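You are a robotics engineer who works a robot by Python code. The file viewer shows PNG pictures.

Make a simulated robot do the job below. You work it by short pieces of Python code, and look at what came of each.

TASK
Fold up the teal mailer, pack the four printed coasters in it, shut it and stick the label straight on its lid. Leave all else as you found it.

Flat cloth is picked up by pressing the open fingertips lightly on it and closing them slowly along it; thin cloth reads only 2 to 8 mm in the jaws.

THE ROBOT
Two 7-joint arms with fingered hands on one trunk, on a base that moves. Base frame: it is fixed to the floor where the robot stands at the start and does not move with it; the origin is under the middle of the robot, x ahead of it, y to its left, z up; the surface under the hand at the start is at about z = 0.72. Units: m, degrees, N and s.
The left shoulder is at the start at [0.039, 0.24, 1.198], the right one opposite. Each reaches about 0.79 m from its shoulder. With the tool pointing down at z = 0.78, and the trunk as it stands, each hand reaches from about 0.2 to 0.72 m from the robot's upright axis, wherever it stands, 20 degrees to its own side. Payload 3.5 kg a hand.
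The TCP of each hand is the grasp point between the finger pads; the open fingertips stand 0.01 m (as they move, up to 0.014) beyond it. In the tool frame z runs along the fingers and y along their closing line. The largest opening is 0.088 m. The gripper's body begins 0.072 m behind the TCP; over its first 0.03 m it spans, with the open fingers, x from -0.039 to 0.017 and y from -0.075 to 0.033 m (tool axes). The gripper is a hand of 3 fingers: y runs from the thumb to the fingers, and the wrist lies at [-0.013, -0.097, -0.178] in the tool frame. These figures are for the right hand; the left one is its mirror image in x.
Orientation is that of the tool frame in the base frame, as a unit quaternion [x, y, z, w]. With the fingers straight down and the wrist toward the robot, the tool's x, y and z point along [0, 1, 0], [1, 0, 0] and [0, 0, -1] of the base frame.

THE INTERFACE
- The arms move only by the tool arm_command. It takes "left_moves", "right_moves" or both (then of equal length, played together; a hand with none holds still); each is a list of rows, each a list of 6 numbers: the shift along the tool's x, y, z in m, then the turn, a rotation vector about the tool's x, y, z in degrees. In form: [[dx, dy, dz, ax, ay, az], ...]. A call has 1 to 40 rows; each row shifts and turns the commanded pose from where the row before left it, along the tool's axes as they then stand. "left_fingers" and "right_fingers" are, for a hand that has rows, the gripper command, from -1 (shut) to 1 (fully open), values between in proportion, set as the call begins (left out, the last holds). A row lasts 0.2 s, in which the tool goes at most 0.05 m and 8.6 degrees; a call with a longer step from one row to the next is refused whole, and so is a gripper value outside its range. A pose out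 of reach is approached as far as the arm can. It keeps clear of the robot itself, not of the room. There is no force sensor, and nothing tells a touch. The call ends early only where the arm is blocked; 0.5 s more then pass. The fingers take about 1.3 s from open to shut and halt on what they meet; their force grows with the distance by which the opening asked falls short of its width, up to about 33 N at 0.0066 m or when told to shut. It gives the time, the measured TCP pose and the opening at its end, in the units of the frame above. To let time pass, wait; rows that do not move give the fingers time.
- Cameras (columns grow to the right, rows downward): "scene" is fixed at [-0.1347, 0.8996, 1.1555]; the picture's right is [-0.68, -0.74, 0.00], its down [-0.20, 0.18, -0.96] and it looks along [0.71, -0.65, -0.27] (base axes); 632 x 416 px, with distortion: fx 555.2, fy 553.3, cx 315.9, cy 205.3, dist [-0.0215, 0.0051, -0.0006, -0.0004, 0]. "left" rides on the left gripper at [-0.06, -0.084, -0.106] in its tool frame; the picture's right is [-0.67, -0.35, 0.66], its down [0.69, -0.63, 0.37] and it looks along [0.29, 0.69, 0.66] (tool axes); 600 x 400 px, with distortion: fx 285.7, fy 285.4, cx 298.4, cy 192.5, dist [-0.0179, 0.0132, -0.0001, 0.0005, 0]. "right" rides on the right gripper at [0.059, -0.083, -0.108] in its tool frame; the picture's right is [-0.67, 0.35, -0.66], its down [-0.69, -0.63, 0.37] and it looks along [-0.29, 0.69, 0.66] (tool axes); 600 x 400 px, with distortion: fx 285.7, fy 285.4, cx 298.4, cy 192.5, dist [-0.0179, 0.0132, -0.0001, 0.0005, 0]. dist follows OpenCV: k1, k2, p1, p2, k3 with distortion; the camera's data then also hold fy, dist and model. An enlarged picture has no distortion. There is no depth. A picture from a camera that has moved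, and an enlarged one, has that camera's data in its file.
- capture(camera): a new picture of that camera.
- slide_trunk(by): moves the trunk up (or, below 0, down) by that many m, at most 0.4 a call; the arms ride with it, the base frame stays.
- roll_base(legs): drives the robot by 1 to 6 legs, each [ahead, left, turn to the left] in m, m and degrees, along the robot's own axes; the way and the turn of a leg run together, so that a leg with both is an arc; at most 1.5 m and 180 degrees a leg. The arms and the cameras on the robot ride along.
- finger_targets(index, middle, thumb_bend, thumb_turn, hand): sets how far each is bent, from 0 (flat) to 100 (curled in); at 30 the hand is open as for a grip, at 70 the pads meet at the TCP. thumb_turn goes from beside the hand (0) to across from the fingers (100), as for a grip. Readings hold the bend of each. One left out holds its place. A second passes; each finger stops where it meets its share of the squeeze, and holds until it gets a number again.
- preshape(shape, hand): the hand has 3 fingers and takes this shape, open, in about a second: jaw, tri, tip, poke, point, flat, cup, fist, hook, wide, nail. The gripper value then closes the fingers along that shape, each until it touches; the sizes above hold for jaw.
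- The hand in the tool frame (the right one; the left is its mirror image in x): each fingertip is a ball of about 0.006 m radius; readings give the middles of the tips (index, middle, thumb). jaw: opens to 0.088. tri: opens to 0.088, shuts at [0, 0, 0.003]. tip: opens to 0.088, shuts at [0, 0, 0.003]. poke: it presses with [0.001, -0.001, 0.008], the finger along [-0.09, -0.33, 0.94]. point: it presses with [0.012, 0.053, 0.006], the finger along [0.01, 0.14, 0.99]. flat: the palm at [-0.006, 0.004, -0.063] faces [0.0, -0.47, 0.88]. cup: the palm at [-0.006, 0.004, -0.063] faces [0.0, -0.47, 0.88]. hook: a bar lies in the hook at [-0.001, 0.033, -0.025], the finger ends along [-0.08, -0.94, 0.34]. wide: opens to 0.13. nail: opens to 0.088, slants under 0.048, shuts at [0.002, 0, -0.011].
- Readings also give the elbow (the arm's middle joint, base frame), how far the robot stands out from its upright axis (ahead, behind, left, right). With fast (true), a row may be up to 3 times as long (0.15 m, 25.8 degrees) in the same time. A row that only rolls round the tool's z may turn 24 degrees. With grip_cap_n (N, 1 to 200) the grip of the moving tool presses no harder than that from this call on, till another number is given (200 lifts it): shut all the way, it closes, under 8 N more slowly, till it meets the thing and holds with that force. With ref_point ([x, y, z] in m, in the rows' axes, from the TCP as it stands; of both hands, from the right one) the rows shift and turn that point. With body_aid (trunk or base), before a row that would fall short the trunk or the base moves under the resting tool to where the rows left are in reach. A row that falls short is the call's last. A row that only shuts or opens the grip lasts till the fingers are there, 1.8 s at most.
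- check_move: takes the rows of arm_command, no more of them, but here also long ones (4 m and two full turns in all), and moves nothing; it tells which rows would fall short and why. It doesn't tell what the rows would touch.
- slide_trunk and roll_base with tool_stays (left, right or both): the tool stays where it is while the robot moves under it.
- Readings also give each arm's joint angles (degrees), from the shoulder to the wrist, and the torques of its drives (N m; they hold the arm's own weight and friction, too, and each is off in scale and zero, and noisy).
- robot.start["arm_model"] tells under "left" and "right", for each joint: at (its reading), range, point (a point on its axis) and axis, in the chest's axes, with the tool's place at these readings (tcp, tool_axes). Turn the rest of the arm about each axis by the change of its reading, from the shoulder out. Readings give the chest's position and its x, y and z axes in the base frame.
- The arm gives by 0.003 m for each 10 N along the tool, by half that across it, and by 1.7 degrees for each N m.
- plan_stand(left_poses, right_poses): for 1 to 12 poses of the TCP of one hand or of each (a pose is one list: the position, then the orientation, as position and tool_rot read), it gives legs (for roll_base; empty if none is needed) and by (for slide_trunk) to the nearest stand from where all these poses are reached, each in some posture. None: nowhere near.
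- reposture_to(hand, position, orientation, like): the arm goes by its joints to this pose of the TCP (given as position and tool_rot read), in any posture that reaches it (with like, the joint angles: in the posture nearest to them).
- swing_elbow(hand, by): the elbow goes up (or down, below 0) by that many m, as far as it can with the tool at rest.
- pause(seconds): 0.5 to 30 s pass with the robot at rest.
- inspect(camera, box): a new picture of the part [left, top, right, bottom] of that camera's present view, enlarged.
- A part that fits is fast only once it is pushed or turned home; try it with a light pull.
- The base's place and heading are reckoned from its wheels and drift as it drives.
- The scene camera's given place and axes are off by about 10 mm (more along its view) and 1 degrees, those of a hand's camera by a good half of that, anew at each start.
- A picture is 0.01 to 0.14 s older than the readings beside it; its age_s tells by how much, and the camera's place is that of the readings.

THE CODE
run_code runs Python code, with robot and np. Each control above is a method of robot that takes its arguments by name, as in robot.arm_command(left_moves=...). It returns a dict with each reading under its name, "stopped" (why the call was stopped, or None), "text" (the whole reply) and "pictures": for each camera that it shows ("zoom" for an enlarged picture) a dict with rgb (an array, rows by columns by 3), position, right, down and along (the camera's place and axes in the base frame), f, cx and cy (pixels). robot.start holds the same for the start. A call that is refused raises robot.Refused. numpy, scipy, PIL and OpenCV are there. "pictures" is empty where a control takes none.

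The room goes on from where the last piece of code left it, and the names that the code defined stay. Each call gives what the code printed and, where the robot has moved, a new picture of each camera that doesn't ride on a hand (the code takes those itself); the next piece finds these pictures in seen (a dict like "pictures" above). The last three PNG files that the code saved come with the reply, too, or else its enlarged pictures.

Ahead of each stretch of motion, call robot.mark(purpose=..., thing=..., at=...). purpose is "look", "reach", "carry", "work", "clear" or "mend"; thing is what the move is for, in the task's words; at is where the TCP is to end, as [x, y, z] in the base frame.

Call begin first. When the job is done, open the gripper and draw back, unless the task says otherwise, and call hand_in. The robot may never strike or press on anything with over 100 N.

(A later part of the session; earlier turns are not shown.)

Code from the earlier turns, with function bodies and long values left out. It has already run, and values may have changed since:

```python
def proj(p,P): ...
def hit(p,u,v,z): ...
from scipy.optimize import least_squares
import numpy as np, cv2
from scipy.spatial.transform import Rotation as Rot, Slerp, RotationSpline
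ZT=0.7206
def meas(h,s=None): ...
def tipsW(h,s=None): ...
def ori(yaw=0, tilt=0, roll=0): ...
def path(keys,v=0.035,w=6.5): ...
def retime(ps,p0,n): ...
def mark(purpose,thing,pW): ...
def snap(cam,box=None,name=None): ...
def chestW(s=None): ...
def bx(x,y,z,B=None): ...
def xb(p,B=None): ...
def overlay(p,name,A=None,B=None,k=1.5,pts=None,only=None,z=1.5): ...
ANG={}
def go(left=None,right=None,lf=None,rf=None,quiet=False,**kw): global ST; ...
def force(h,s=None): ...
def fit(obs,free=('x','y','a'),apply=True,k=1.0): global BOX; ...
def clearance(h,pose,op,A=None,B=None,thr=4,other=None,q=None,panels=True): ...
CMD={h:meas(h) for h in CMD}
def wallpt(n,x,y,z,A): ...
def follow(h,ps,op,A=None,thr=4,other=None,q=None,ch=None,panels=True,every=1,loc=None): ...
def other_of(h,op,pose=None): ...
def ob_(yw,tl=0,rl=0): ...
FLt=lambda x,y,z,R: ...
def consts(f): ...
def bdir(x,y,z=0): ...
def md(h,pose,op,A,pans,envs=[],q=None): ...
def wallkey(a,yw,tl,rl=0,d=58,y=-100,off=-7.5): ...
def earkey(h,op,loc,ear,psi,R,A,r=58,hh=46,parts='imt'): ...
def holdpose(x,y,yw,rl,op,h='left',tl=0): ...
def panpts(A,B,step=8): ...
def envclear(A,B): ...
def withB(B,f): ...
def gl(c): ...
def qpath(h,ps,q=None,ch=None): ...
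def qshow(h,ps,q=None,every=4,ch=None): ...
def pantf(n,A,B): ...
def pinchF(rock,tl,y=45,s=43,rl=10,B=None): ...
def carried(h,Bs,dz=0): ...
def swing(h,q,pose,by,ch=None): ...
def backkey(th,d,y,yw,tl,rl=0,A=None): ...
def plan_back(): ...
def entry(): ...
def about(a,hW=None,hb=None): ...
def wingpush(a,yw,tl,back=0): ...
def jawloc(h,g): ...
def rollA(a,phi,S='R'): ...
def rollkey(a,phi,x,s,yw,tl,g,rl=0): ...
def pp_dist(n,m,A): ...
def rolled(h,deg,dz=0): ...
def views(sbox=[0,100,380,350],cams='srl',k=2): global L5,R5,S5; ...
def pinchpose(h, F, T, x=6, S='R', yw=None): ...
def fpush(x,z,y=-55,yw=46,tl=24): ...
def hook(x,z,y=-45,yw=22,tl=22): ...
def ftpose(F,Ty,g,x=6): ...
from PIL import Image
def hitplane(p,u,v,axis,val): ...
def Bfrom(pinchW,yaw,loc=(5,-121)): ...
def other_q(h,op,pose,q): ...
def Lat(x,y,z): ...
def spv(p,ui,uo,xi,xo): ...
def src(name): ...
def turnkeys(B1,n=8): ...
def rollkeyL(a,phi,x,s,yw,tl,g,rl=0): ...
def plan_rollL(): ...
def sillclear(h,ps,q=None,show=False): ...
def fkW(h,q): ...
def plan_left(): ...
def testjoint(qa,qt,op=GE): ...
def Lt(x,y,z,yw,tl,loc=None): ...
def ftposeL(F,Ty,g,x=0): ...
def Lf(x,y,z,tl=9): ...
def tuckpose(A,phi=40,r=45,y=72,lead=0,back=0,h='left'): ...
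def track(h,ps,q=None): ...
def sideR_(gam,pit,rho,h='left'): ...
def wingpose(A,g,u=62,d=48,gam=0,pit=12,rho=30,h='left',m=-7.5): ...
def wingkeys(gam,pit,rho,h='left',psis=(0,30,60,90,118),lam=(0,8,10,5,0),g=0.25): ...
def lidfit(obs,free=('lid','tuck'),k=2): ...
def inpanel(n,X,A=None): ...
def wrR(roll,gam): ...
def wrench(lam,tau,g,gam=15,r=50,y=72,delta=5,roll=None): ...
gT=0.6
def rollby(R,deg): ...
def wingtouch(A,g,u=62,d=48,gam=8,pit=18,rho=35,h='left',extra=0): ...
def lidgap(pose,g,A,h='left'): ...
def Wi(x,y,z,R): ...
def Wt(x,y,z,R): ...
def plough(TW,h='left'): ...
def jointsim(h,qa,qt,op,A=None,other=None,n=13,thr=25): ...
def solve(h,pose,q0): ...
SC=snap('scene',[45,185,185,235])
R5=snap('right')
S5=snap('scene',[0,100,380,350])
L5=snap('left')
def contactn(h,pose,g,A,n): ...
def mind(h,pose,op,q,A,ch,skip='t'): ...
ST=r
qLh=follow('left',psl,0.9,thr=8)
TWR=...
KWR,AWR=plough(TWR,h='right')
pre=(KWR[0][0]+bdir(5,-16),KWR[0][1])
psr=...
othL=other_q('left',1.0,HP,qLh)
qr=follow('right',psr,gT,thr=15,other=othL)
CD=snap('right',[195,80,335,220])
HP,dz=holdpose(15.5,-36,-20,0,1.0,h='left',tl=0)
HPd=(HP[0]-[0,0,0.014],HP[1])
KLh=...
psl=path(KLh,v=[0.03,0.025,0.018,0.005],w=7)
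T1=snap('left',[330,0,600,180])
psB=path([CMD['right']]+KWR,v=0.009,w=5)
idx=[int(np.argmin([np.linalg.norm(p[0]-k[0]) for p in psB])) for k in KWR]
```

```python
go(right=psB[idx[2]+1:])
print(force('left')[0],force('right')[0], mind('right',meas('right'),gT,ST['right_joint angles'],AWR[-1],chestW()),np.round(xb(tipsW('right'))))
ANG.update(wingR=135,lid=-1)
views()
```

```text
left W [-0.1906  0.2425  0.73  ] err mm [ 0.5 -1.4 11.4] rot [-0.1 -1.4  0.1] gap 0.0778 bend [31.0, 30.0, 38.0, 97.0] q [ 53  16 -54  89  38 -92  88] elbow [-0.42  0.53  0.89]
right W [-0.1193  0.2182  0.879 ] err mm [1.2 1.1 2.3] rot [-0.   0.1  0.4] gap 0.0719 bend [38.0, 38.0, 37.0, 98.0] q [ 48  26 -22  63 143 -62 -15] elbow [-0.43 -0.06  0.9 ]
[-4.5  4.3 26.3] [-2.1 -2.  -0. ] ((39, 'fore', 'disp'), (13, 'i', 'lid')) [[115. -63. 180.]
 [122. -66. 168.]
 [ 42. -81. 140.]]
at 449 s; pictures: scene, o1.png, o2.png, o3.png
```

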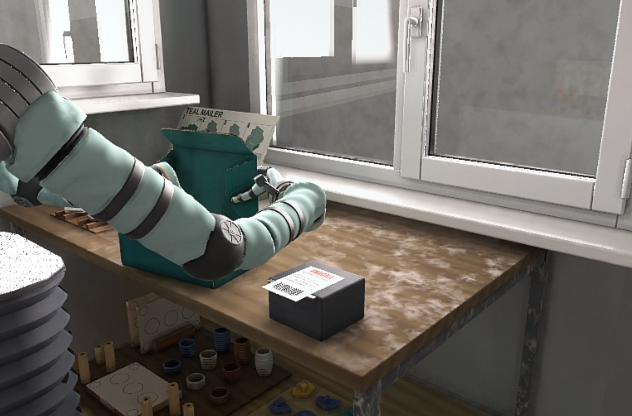

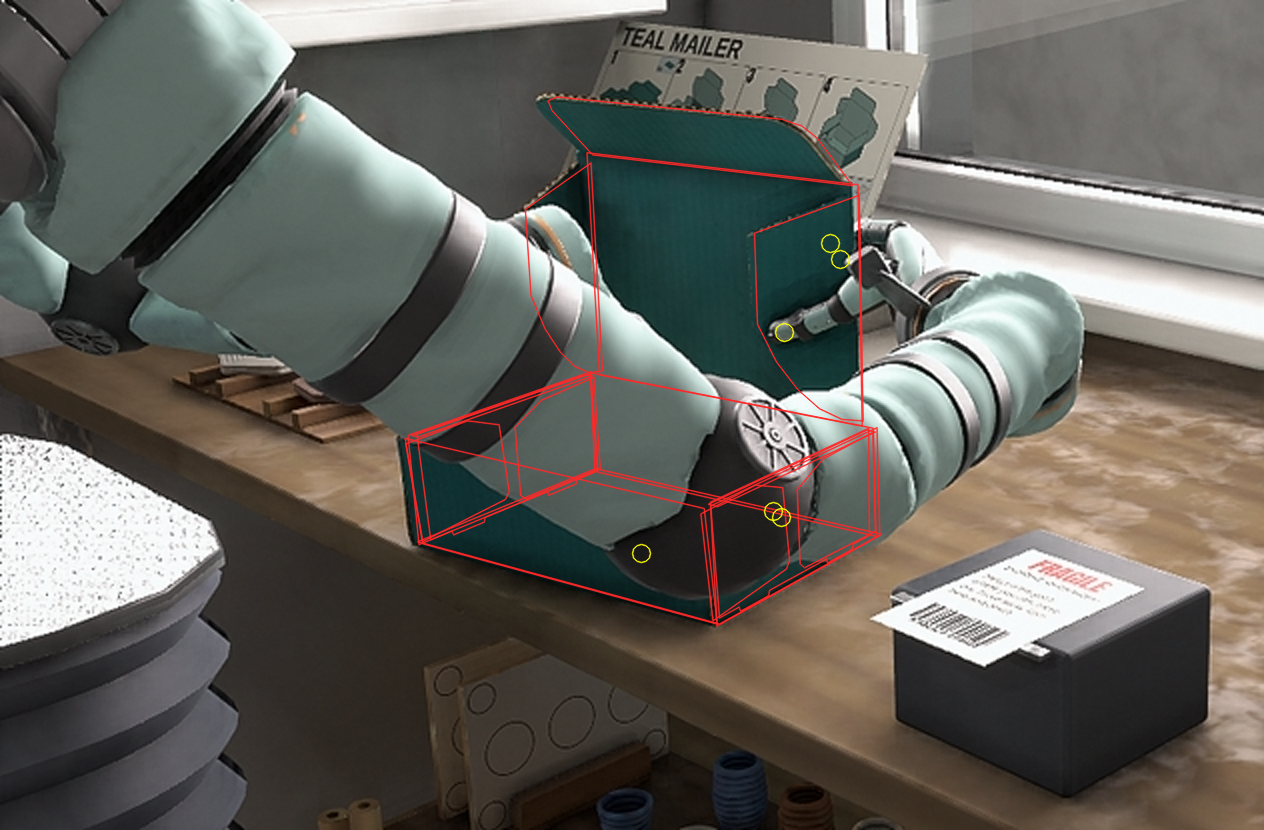

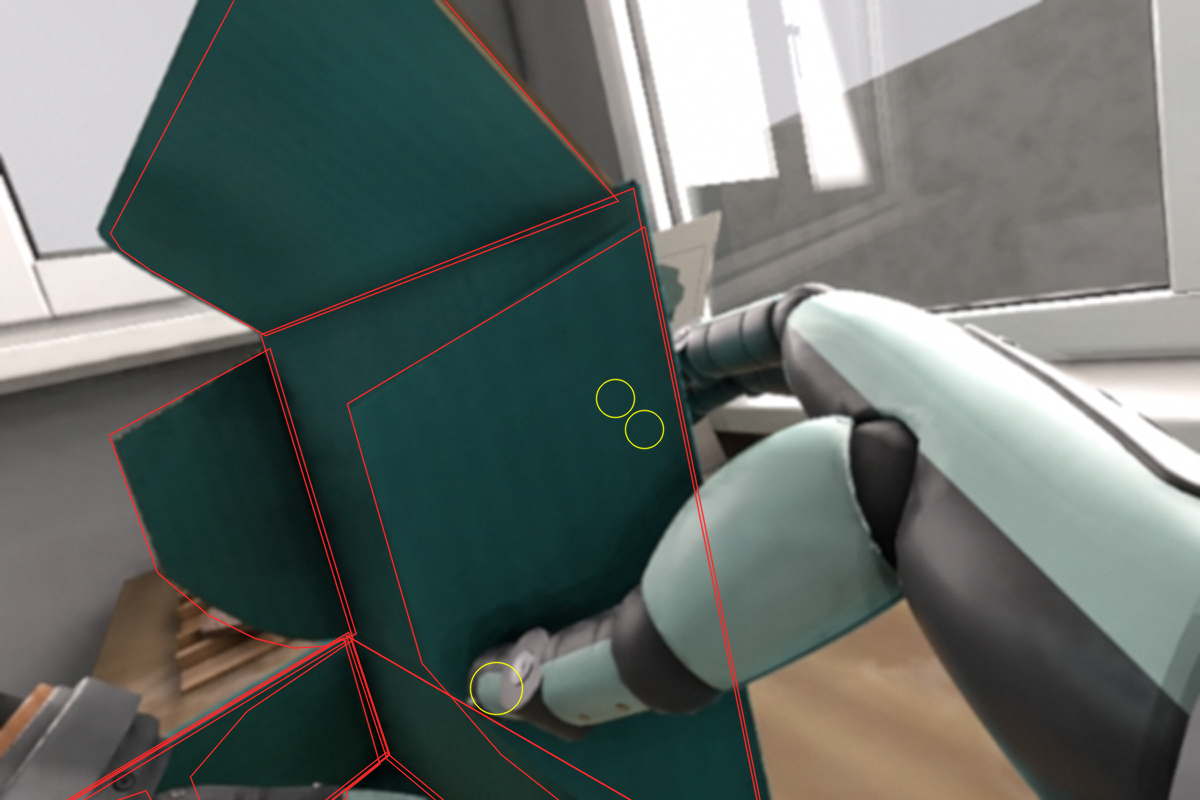

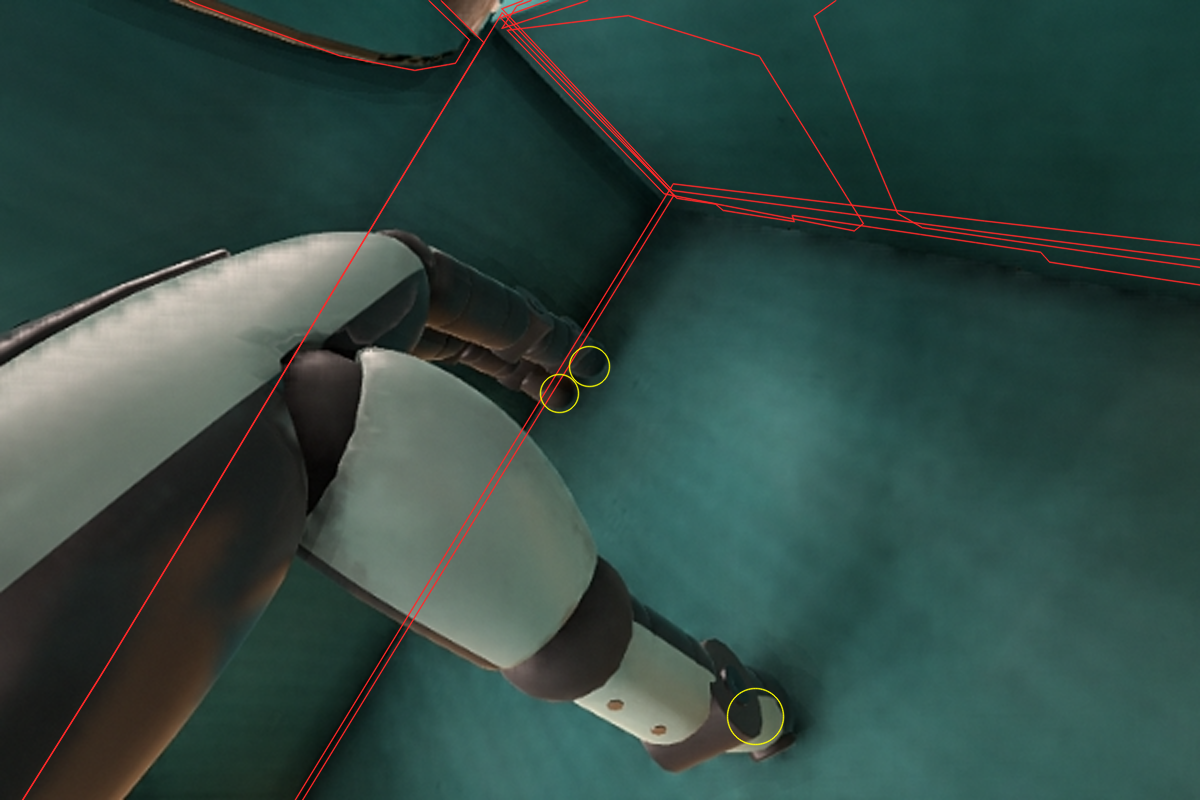

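```python
Af=dict(ANG,lid=-3.5,wingR=158); gW=-0.3
pf=wingtouch(Af,gW,gam=-4,rho=27,h='right')
P3=path([CMD['right'],pf],v=0.005,w=3); print(len(P3),np.round(xb(pf[0])),clearance('right',pf,gW,A=Af,thr=6,other=other_of('left',1.0)))
mark('work','right lid wing of the teal mailer',pf[0])
go(right=P3+[pf],rf=gW)
print(force('left')[0],force('right')[0], np.round(xb(tipsW('right'))))
ANG.update(wingR=160,lid=0)
views([100,100,330,250])
```

```text
3 [ 78. -67. 148.] t0-wingR:-1 i0-lid:2 i15-wingR:6
left W [-0.1909  0.2426  0.7299] err mm [ 0.2 -1.4 11.3] rot [-0.2 -1.2  0.1] gap 0.0766 bend [31.0, 30.0, 38.0, 97.0] q [ 53  16 -54  89  38 -93  88] elbow [-0.42  0.53  0.89]
right W [-0.1215  0.2264  0.8708] err mm [1.7 0.9 2.1] rot [-0.1 -0.1 -0.2] gap 0.0473 bend [53.0, 51.0, 45.0, 99.0] q [ 48  24 -20  61 141 -64 -14] elbow [-0.42 -0.05  0.89]
[-5.2  3.8 26.2] [-2.4 -0.8 -0.2] [[ 99. -58. 163.]
 [108. -60. 154.]
 [ 51. -70. 135.]]
at 452 s; pictures: scene, o1.png, o2.png, o3.png
```

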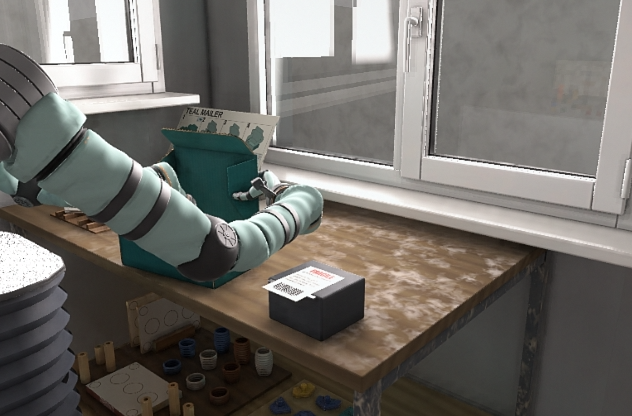

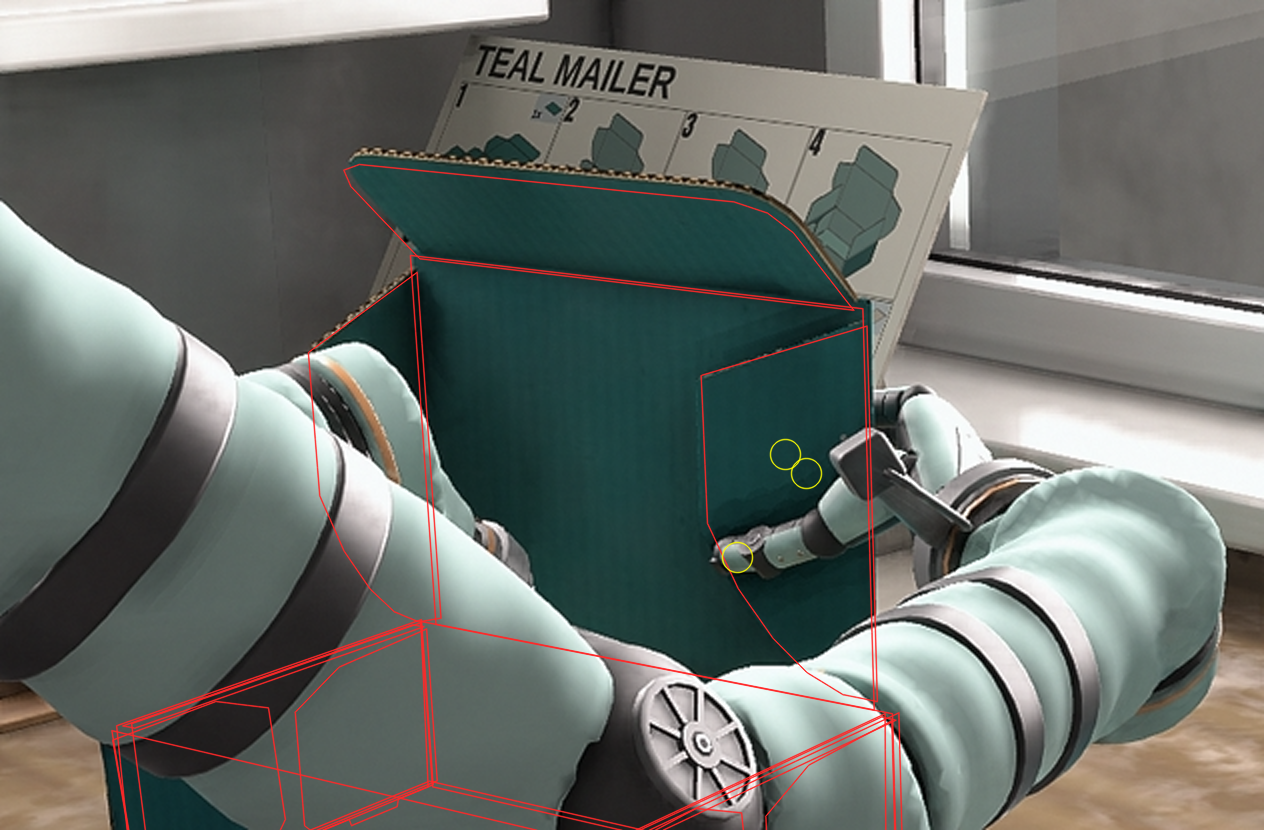

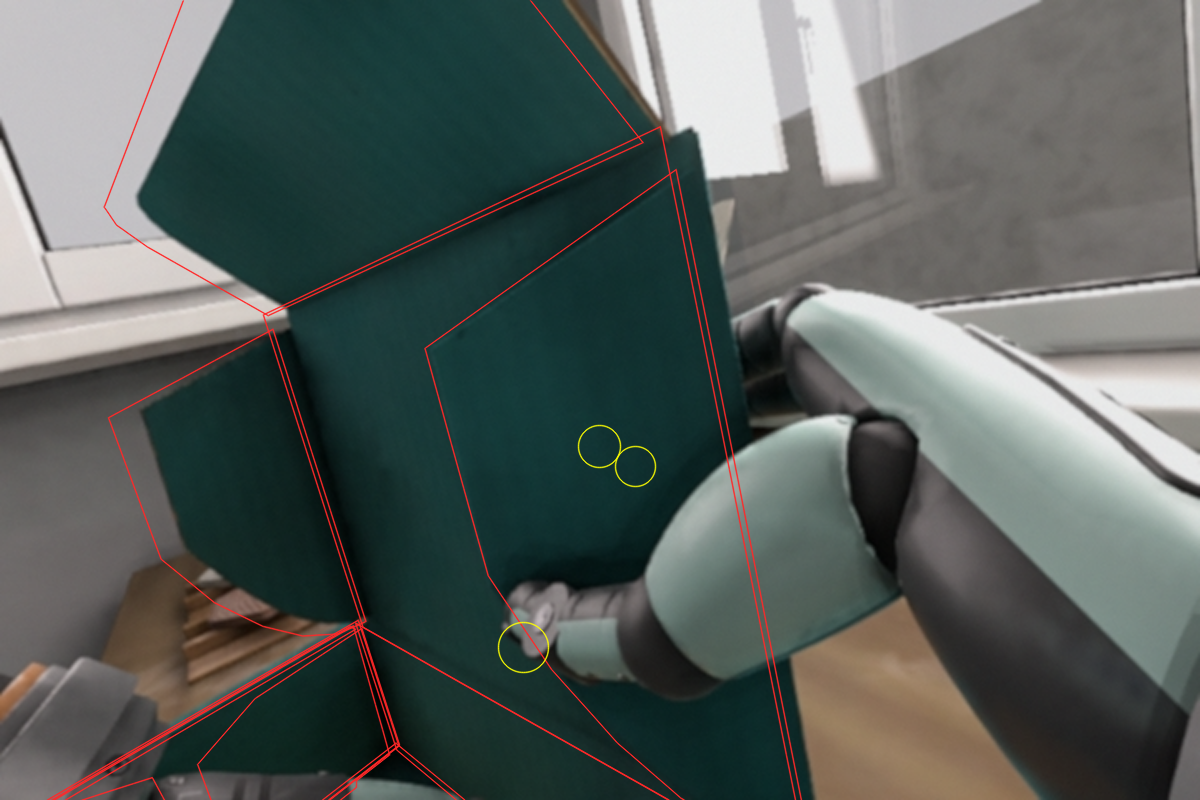

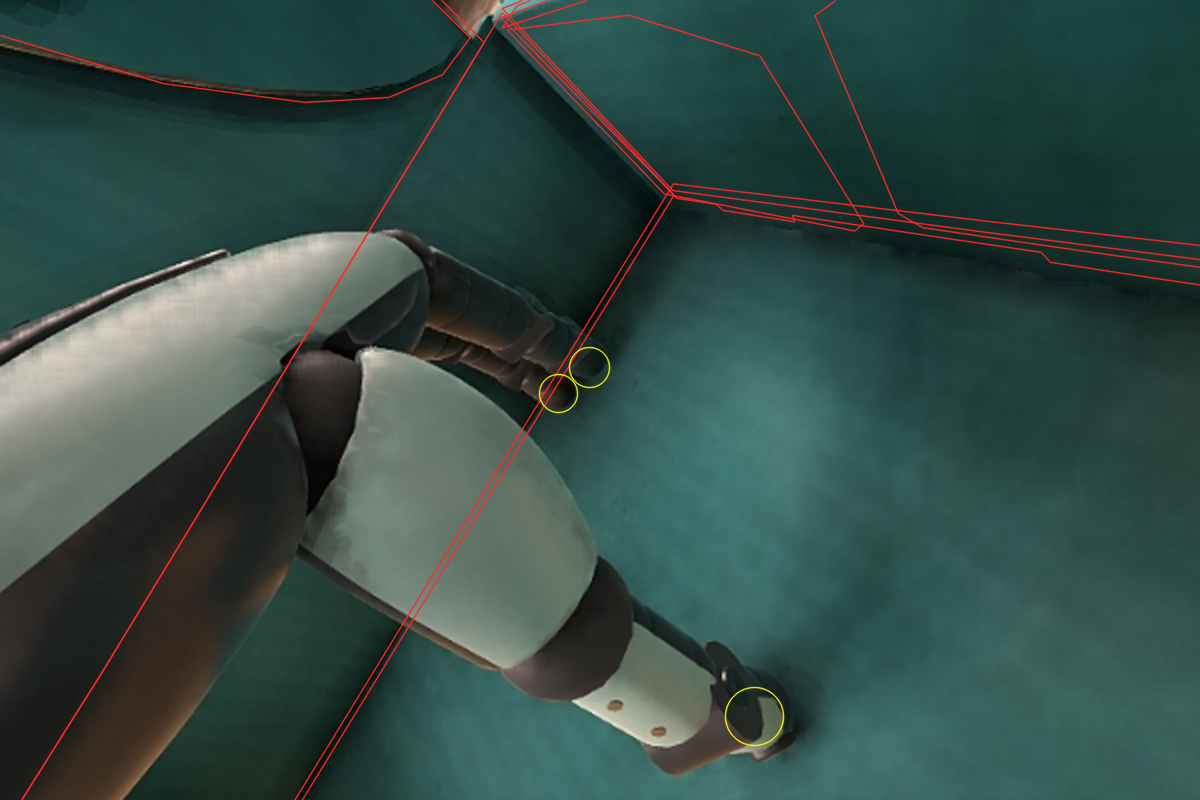

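```python
def stretch(p,name,k=2,lo=10,hi=110,A=None):
    g=p['rgb'][...,1].astype(float); im=np.clip((g-lo)/(hi-lo)*255,0,255).astype(np.uint8)
    Image.fromarray(cv2.resize(im,None,fx=k,fy=k,interpolation=cv2.INTER_CUBIC)).save(name)
stretch(R5,'o2.png',lo=30,hi=90); stretch(S5,'o1.png',lo=20,hi=90)
A,B=fit([(R5,'lid',(307,-111.5,1.5),(690,130)),(R5,'lid',(307,111.5,1.5),(288,308)),(R5,'wingL',(279,176,1.5),(141,411)),(S5,'wingR',(279,-176,1.5),(700,375))],free=('lid','wingL','wingR'),k=2,apply=False)
overlay(L5,'o3.png',A=A,k=2)
```

```text
{'lid': -3.3, 'wingL': 102.5, 'wingR': 144.4} res mm [[-0.2, -0.0], [-2.2, 1.7], [-0.9, -4.9], [1.0, 0.5]]
at 452 s; pictures: o2.png, o1.png, o3.png
```

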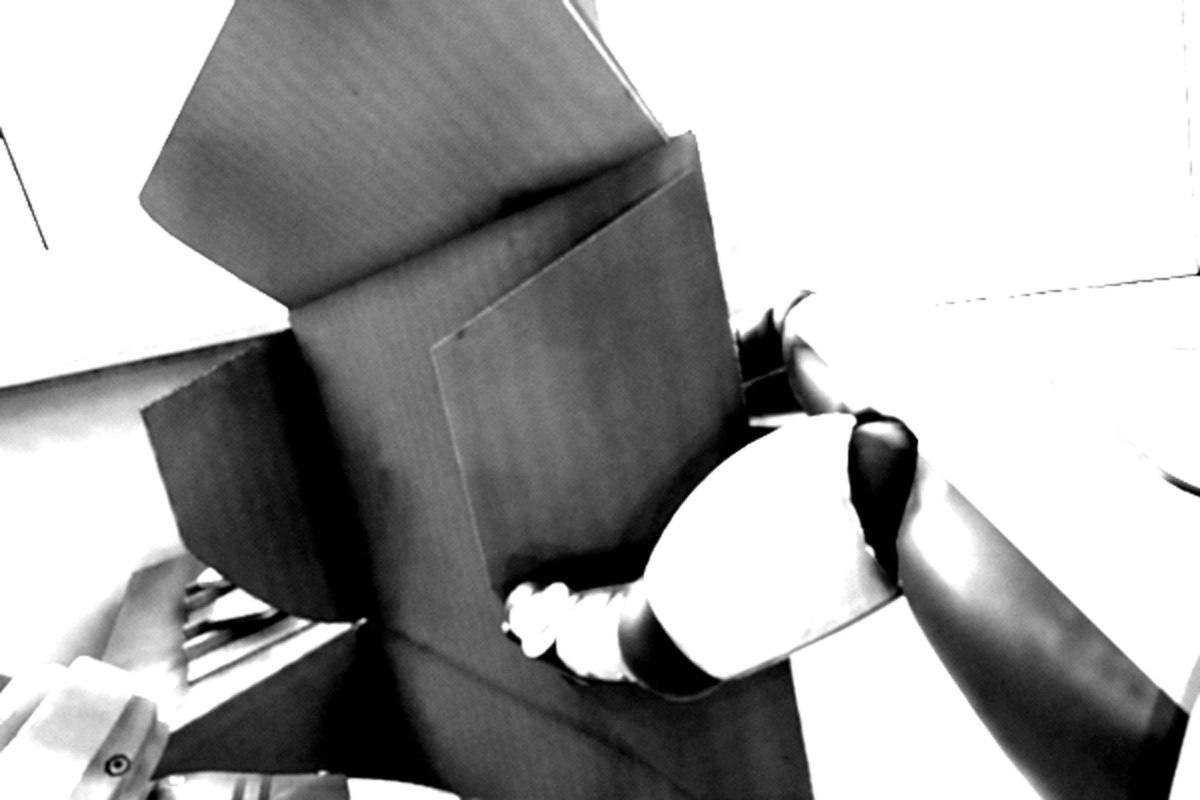

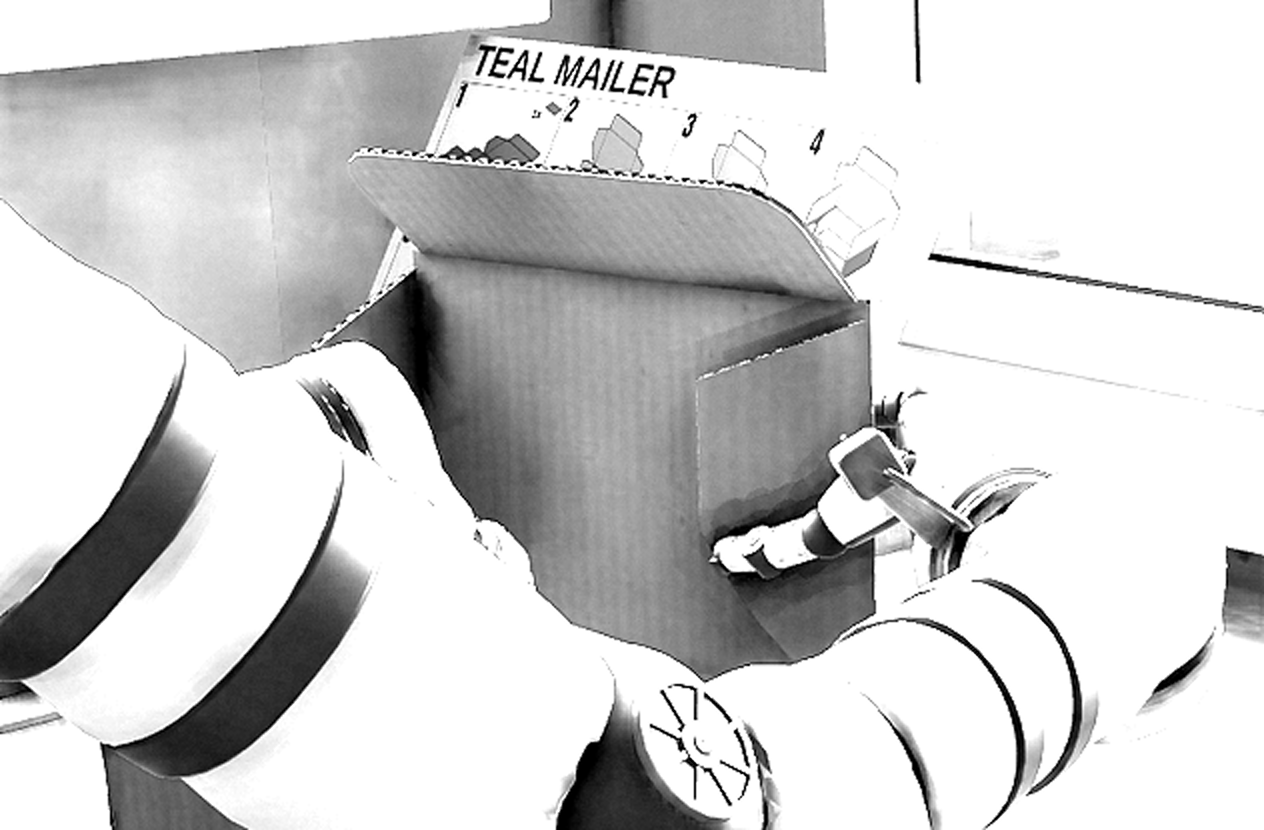

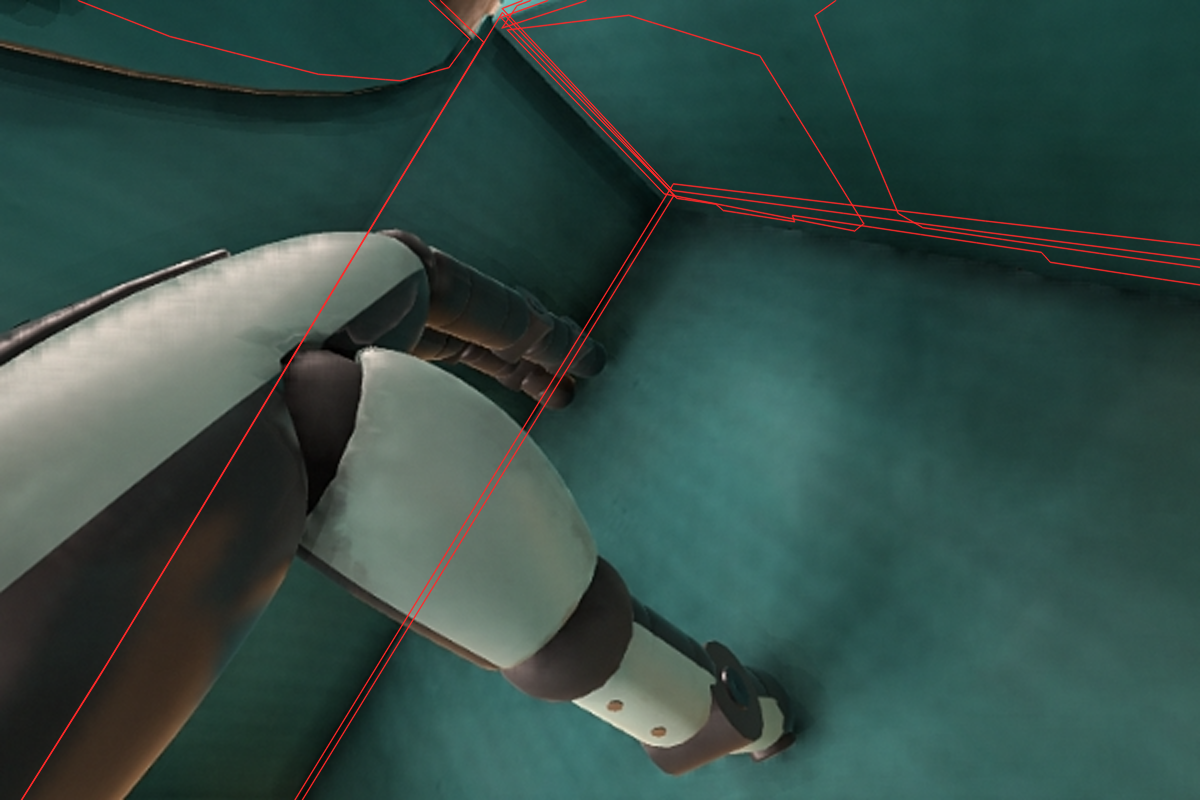

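```python
A,B=fit([(R5,'lid',(307,-111.5,1.5),(690,131)),(R5,'lid',(307,111.5,1.5),(289,310)),(R5,'wingR',(279,-176,0),(431,349)),(R5,'wingR',(222,-176,0),(492,588))],free=('lid','wingR'),k=2,apply=True)
overlay(L5,'o3.png',k=2); print(ST['right_bend'],ST['right_finger_gap'])
```

```text
{'lid': -3.9, 'wingR': 153.0} res mm [[0.7, -0.0], [-0.9, 0.5], [-0.1, -2.3], [-2.6, -2.2]]
[53.0, 51.0, 45.0, 99.0] 0.0473
at 452 s; pictures: o3.png
```

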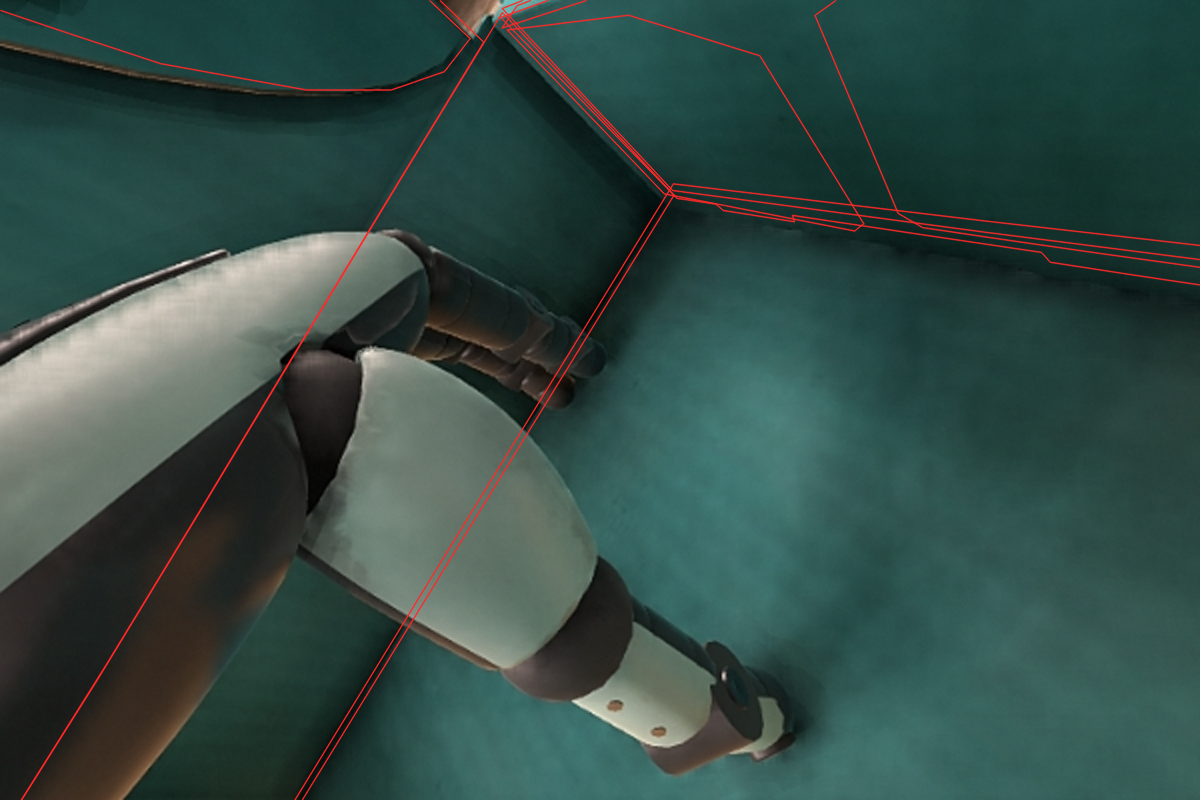

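```python
HEX={'white':[(171,376),(187,416),(337,425),(473,385),(458,343)],'red':[(375,460),(425,499),(607,490),(715,443),(652,408),(477,415)],
     'green':[(768,364),(815,399),(975,394),(1076,353),(1023,323),(868,325)],'blue':[(573,287),(573,321),(712,331),(843,297)]}
def hexfit(P):
    P=np.array(P)[:,:2]; a0=np.degrees(np.arctan2(*(P[0]-P.mean(0))[::-1]))
    sg=np.sign(np.cross(P[1]-P[0],P[2]-P[1]))
    f=lambda x:(P-(x[:2]+x[2]*np.c_[np.cos(np.radians(x[3]+sg*60*np.arange(len(P)))),np.sin(np.radians(x[3]+sg*60*np.arange(len(P))))])).ravel()*1000
    s=least_squares(f,np.r_[P.mean(0),0.05,a0],x_scale=[1e-3,1e-3,1e-3,1]); return s.x,np.abs(s.fun).max()
for z in (0.743,0.747,0.751):
    for n,uv in HEX.items():
        P=[hit(SC,(u+0.5)/2-0.5,(v+0.5)/2-0.5,z) for u,v in uv]; x,e=hexfit(P)
        print(z,n,np.round(x[:2],4),'R %.1f flat %.1f'%(x[2]*1000,x[2]*1732),'corner ang %.1f'%(x[3]%60),'err %.1f'%e)
def k2(p,u,v,z): return hit(p,(u+0.5)/2-0.5,(v+0.5)/2-0.5,z)
print('rack corner',np.round(k2(SC,456,629,ZT),4),np.round(k2(SC,46,462,ZT),4))
def hgt(p,top,bot,zb):
    B=k2(p,*bot,zb); zs=np.linspace(zb,zb+0.04,401); e=[abs((proj(p,np.r_[B[:2],z])[1]+0.5)*2-0.5-top[1]) for z in zs]; return B,zs[np.argmin(e)]
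B,z1=hgt(SC,(456,617),(456,629),ZT); print('plate top',z1)
for t,b in [((386,549),(391,588)),((309,519),(312,556)),((180,465),(183,503)),((108,438),(110,475))]:
    print(*[np.round(x,4) for x in hgt(SC,t,b,z1)])
print('coaster thickness px',(516-490), np.linalg.norm(k2(SC,607,490,0.747)-SC['position'])/SC['f']/2*1000*26/0.93)
```

```text
0.743 white [-0.1986  0.8001] R 48.3 flat 83.7 corner ang 7.7 err 3.7
0.743 red [-0.1924  0.6817] R 47.8 flat 82.8 corner ang 22.1 err 1.9
0.743 green [-0.0657  0.6864] R 46.7 flat 81.0 corner ang 17.8 err 1.9
0.743 blue [-0.068   0.8071] R 46.8 flat 81.0 corner ang 2.5 err 2.1
0.747 white [-0.205   0.7864] R 47.9 flat 82.9 corner ang 7.7 err 3.7
0.747 red [-0.1988  0.6691] R 47.3 flat 82.0 corner ang 22.1 err 1.9
0.747 green [-0.0733  0.6737] R 46.3 flat 80.2 corner ang 17.8 err 1.9
0.747 blue [-0.0756  0.7933] R 46.3 flat 80.3 corner ang 2.5 err 2.1
0.751 white [-0.2113  0.7726] R 47.4 flat 82.1 corner ang 7.7 err 3.6
0.751 red [-0.2052  0.6565] R 46.9 flat 81.2 corner ang 22.1 err 1.9
0.751 green [-0.0809  0.6611] R 45.8 flat 79.4 corner ang 17.8 err 1.9
0.751 blue [-0.0832  0.7795] R 45.9 flat 79.5 corner ang 2.5 err 2.1
rack corner [-0.256   0.6153  0.7206] [-0.261   0.8538  0.7206]
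plate top 0.724
[-0.2553  0.652   0.724 ] 0.7353
[-0.2562  0.6957  0.724 ] 0.7349
[-0.2573  0.7716  0.724 ] 0.7356
[-0.2589  0.8149  0.724 ] 0.7354
coaster thickness px 26 8.279769812419827
at 452 s; pictures: none, as the robot has not moved
```

```python
p0,R0=CMD['right']
KR=[CMD['right'],(p0+bdir(-2,-40),R0),(p0+bdir(-14,-88)+[0,0,0.008],R0),(bx(25,-180,185),sideR_(0,28,27,'right'))]
psr=path(KR,v=[0.014,0.025,0.025],w=8)
follow('right',psr,0.3,A=dict(ANG,wingR=89,lid=0),thr=6)
mark('clear','right lid wing of the teal mailer',psr[-1][0])
go(right=psr,rf=0.3)
ANG.update(wingR=89,lid=1)
views([100,100,330,250])
```

```text
0 [ 79 -80 148] [ 49  24 -19  59 142 -66 -15]  t8-wingR:-8
1 [ 78 -93 148] [ 49  25 -19  58 144 -68 -15]  t4-wingR:-7
2 [  76 -107  148] [ 49  26 -18  58 145 -70 -14]  t0-wingR:-6
3 [  73 -123  149] [ 48  28 -17  57 147 -72 -14]  
4 [  69 -141  152] [ 48  29 -16  57 148 -75 -13]  
5 [  64 -155  156] [ 47  31 -15  57 149 -76 -12]  
6 [  56 -166  163] [ 46  33 -15  62 148 -75 -10]  
7 [  42 -174  173] [ 42  38 -16  71 145 -69  -8]  
8 [  25 -180  185] [ 39  44 -17  81 140 -62  -4]  
left W [-0.1903  0.2427  0.7309] err mm [ 0.7 -1.3 12.3] rot [-0.3 -1.8  0.1] gap 0.078 bend [31.0, 30.0, 38.0, 97.0] q [ 53  16 -54  89  37 -92  88] elbow [-0.42  0.52  0.89]
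right W [-0.1509  0.1058  0.9063] err mm [2.8 1.2 0.7] rot [-0.2  0.   0. ] gap 0.0559 bend [44.0, 44.0, 45.0, 99.0] q [ 38  39 -10  81 133 -69   1] elbow [-0.48 -0.13  0.9 ]
at 456 s; pictures: scene, o1.png, o2.png, o3.png
```

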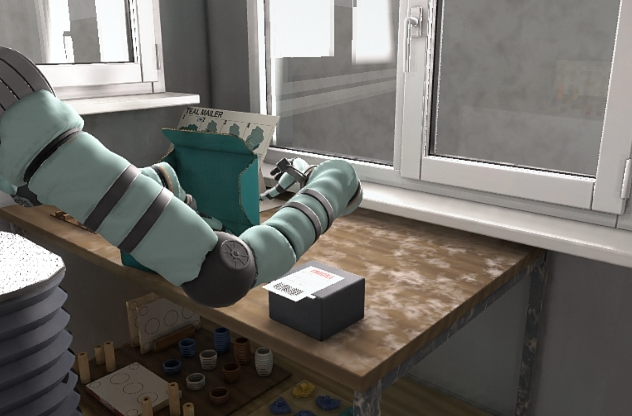

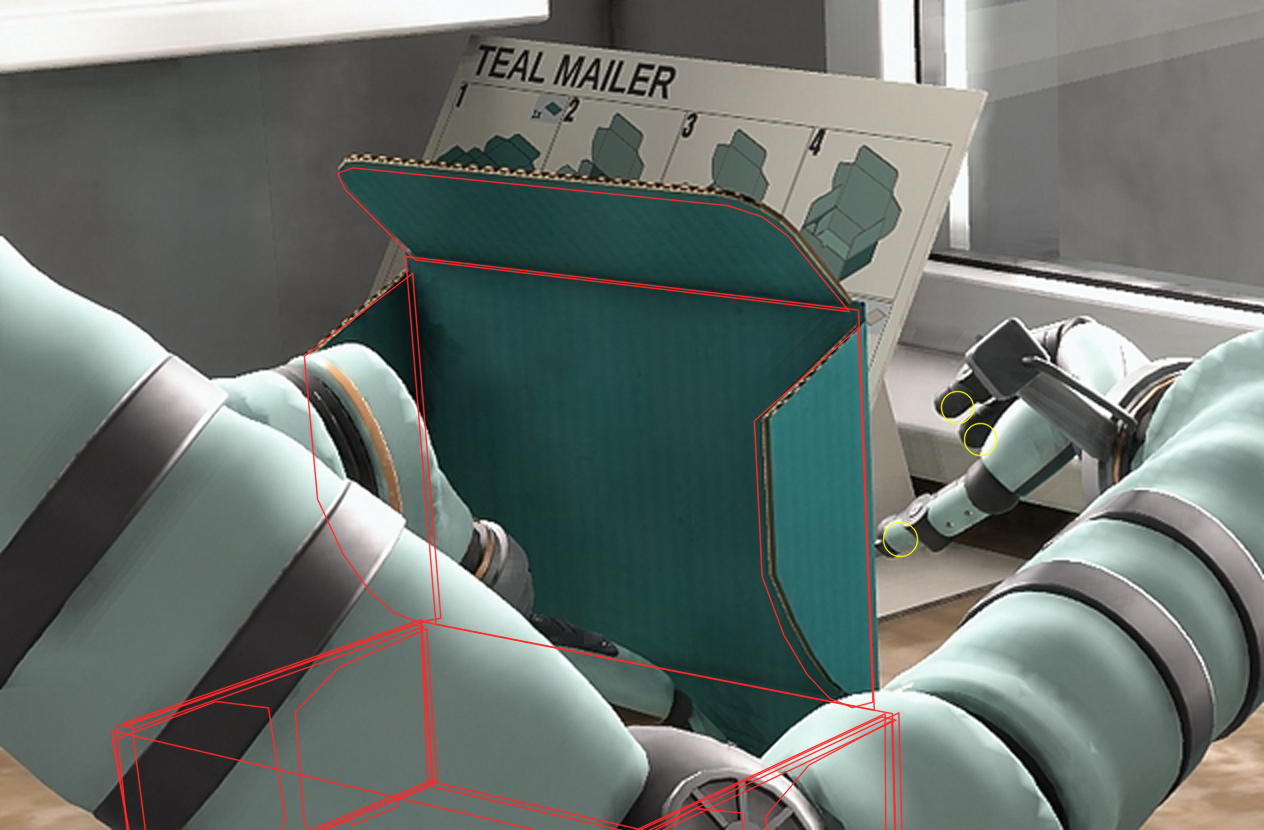

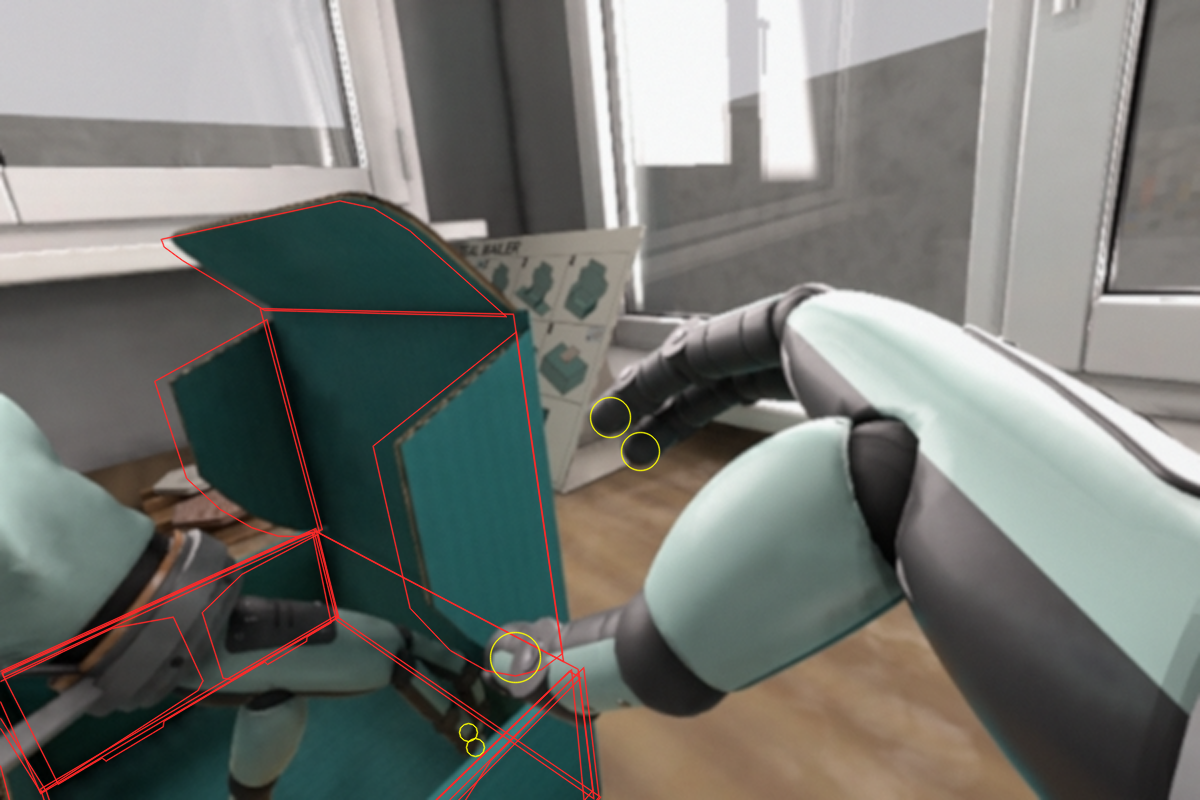

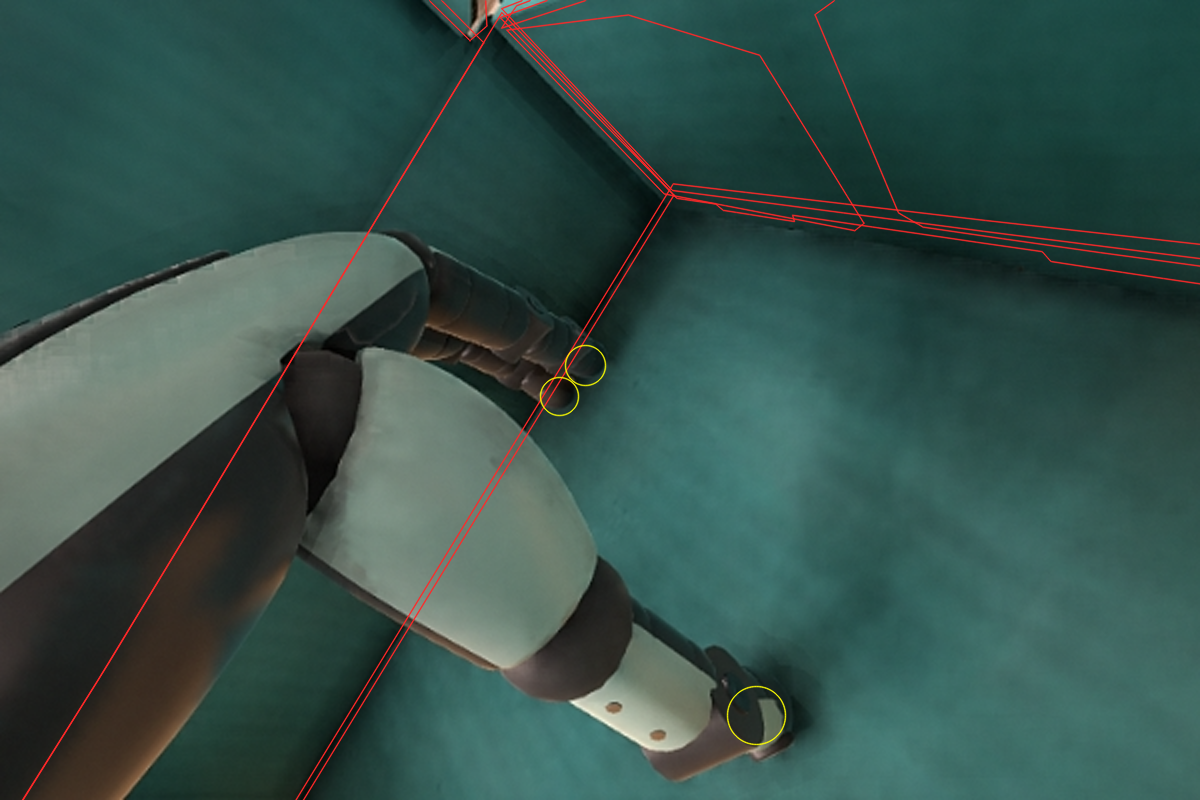

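```python
obs=[(R5,'lid',(307,-111.5,1.5),(524,312)),(R5,'lid',(307,111.5,1.5),(272,309)),(R5,'wingR',(279,-176,1.5),(399,443)),(R5,'wingL',(279,176,1.5),(168,381)),
     (S5,'lid',(307,-111.5,1.5),(862,305)),(S5,'wingR',(279,-176,1.5),(766,417)),(S5,'wingR',(222,-176,1.5),(772,572)),(S5,'lid',(307,111.5,1.5),(409,256))]
A,B=fit(obs,free=('lid','wingL','wingR'),k=2,apply=False)
A,B=fit(obs,free=('y','lid','wingL','wingR'),k=2,apply=False)
A,B=fit(obs[:4],free=('y','lid','wingL','wingR'),k=2,apply=False)
A,B=fit(obs[4:],free=('y','lid','wingR'),k=2,apply=False)
z=snap('left',[195,0,285,60]); overlay(z,'o1.png',A=dict(ANG,lid=-1,wingR=86),k=1.5)
```

```text
{'lid': -0.6, 'wingL': 100.3, 'wingR': 85.1} res mm [[-1.0, -0.1], [-3.5, -1.5], [-2.7, -1.5], [0.2, -2.8], [1.1, 0.9], [1.5, -0.8], [1.0, -0.1], [1.5, -0.7]]
{'y': 276.1, 'lid': -0.6, 'wingL': 100.3, 'wingR': 85.2} res mm [[-0.9, -0.1], [-3.5, -1.4], [-2.7, -1.4], [0.2, -2.7], [1.2, 1.0], [1.5, -0.7], [1.0, -0.1], [1.6, -0.7]]
{'y': 271.1, 'lid': -0.5, 'wingL': 99.8, 'wingR': 84.1} res mm [[1.7, 0.1], [-2.4, -1.2], [0.0, -0.0], [0.1, -1.8]]
{'y': 277.2, 'lid': -0.2, 'wingR': 85.3} res mm [[-0.2, 1.0], [0.1, -0.3], [-0.1, 0.2], [0.2, -0.7]]
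at 458 s; pictures: o1.png
```

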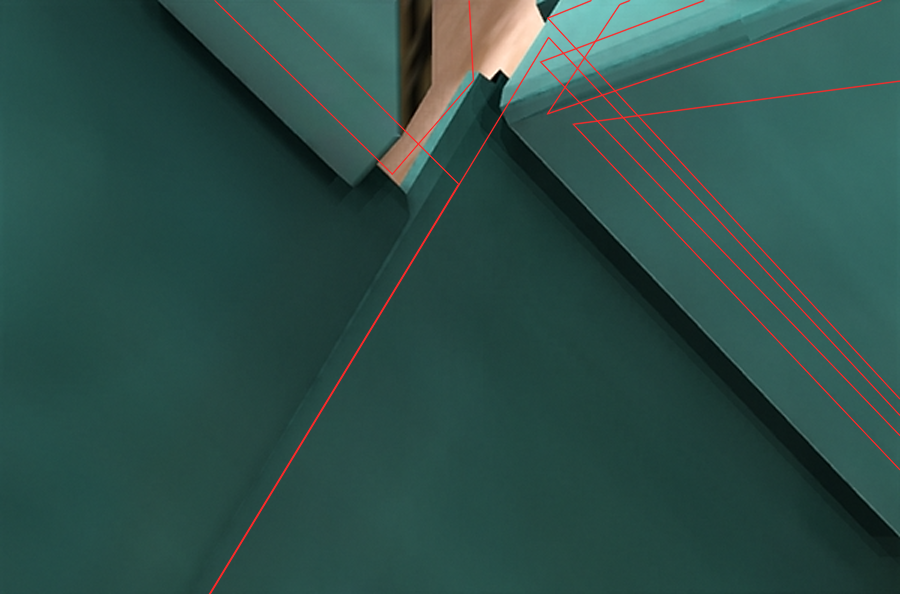

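```python
ANG.update(lid=-0.5,wingL=97,wingR=85)
CO={'red':np.array([-0.1935,0.6795,52.1]),'green':np.array([-0.067,0.684,47.8]),'white':np.array([-0.1997,0.7977,37.7]),'blue':np.array([-0.0693,0.8047,32.5])}
ZC=0.7437
def cpose(n,z,back=0):
    x,y,a=CO[n]; return (np.array([x-back*np.cos(np.radians(a)),y-back*np.sin(np.radians(a)),z]),ori(a))
pm=meas('left')[0]
KL=[CMD['left'],(pm+bdir(-3,1)+[0,0,0.015],HP[1]),(bx(-5,-22,85),ob_(-15,3,0)),(bx(-62,70,125),ob_(0,5,0)),(np.array([-0.262,0.52,0.835]),ori(35,3)),cpose('red',0.80,0.012)]
psl=path(KL,v=[0.015,0.03,0.04,0.045,0.035],w=7); print(len(psl))
q=follow('left',psl,1.0,thr=12,other=other_of('right',0.3))
print(sillclear('left',psl))
```

```text
18
0 [ 15 -37  10] [ 53  17 -54  89  40 -93  87]  t0-base:0 t-table:3 i0-base:-1 i-table:2 m0-base:-2 m11-back:3 m-table:1
1 [ 13 -36  25] [ 54  17 -53  91  42 -96  88]  m11-back:5 m11-lid:12
2 [  9 -34  44] [  53   17  -51   94   43 -101   90]  m10-back:9 m11-lid:9
3 [  3 -29  66] [  53   17  -49   99   45 -108   93]  
4 [ -5 -22  85] [  52   16  -47  104   46 -115   98]  
5 [-25  -1 102] [  48   15  -45  112   48 -128  104]  
6 [-52  35 118] [  40   12  -41  122   50 -144  112]  
7 [-62  70 125] [  34   10  -37  128   50 -154  115]  
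8 [-54 103 124] [  31   11  -33  130   50 -155  115]  
9 [-43 139 123] [  29   13  -28  132   50 -156  115]  
10 [-29 178 120] [  27   17  -22  132   52 -155  115]  
11 [-14 215 118] [  26   20  -17  131   54 -153  115]  
12 [  0 249 114] [  25   25  -13  130   55 -150  115]  
13 [ 14 279 110] [  24   29  -10  127   56 -146  114]  
14 [ 31 308 104] [  24   33   -8  123   56 -141  113]  
15 [ 49 335  97] [  24   36   -6  118   55 -135  111]  
16 [ 69 360  89] [  25   39   -5  112   54 -129  109]  
17 [ 89 384  79] [  27   41   -4  105   52 -123  107]  
(126, 17, array([-0.53,  0.69,  0.89]), array([  27.,   41.,   -4.,  105.,   52., -123.,  107.]), np.float64(0.0003))
at 458 s; pictures: none, as the robot has not moved
```

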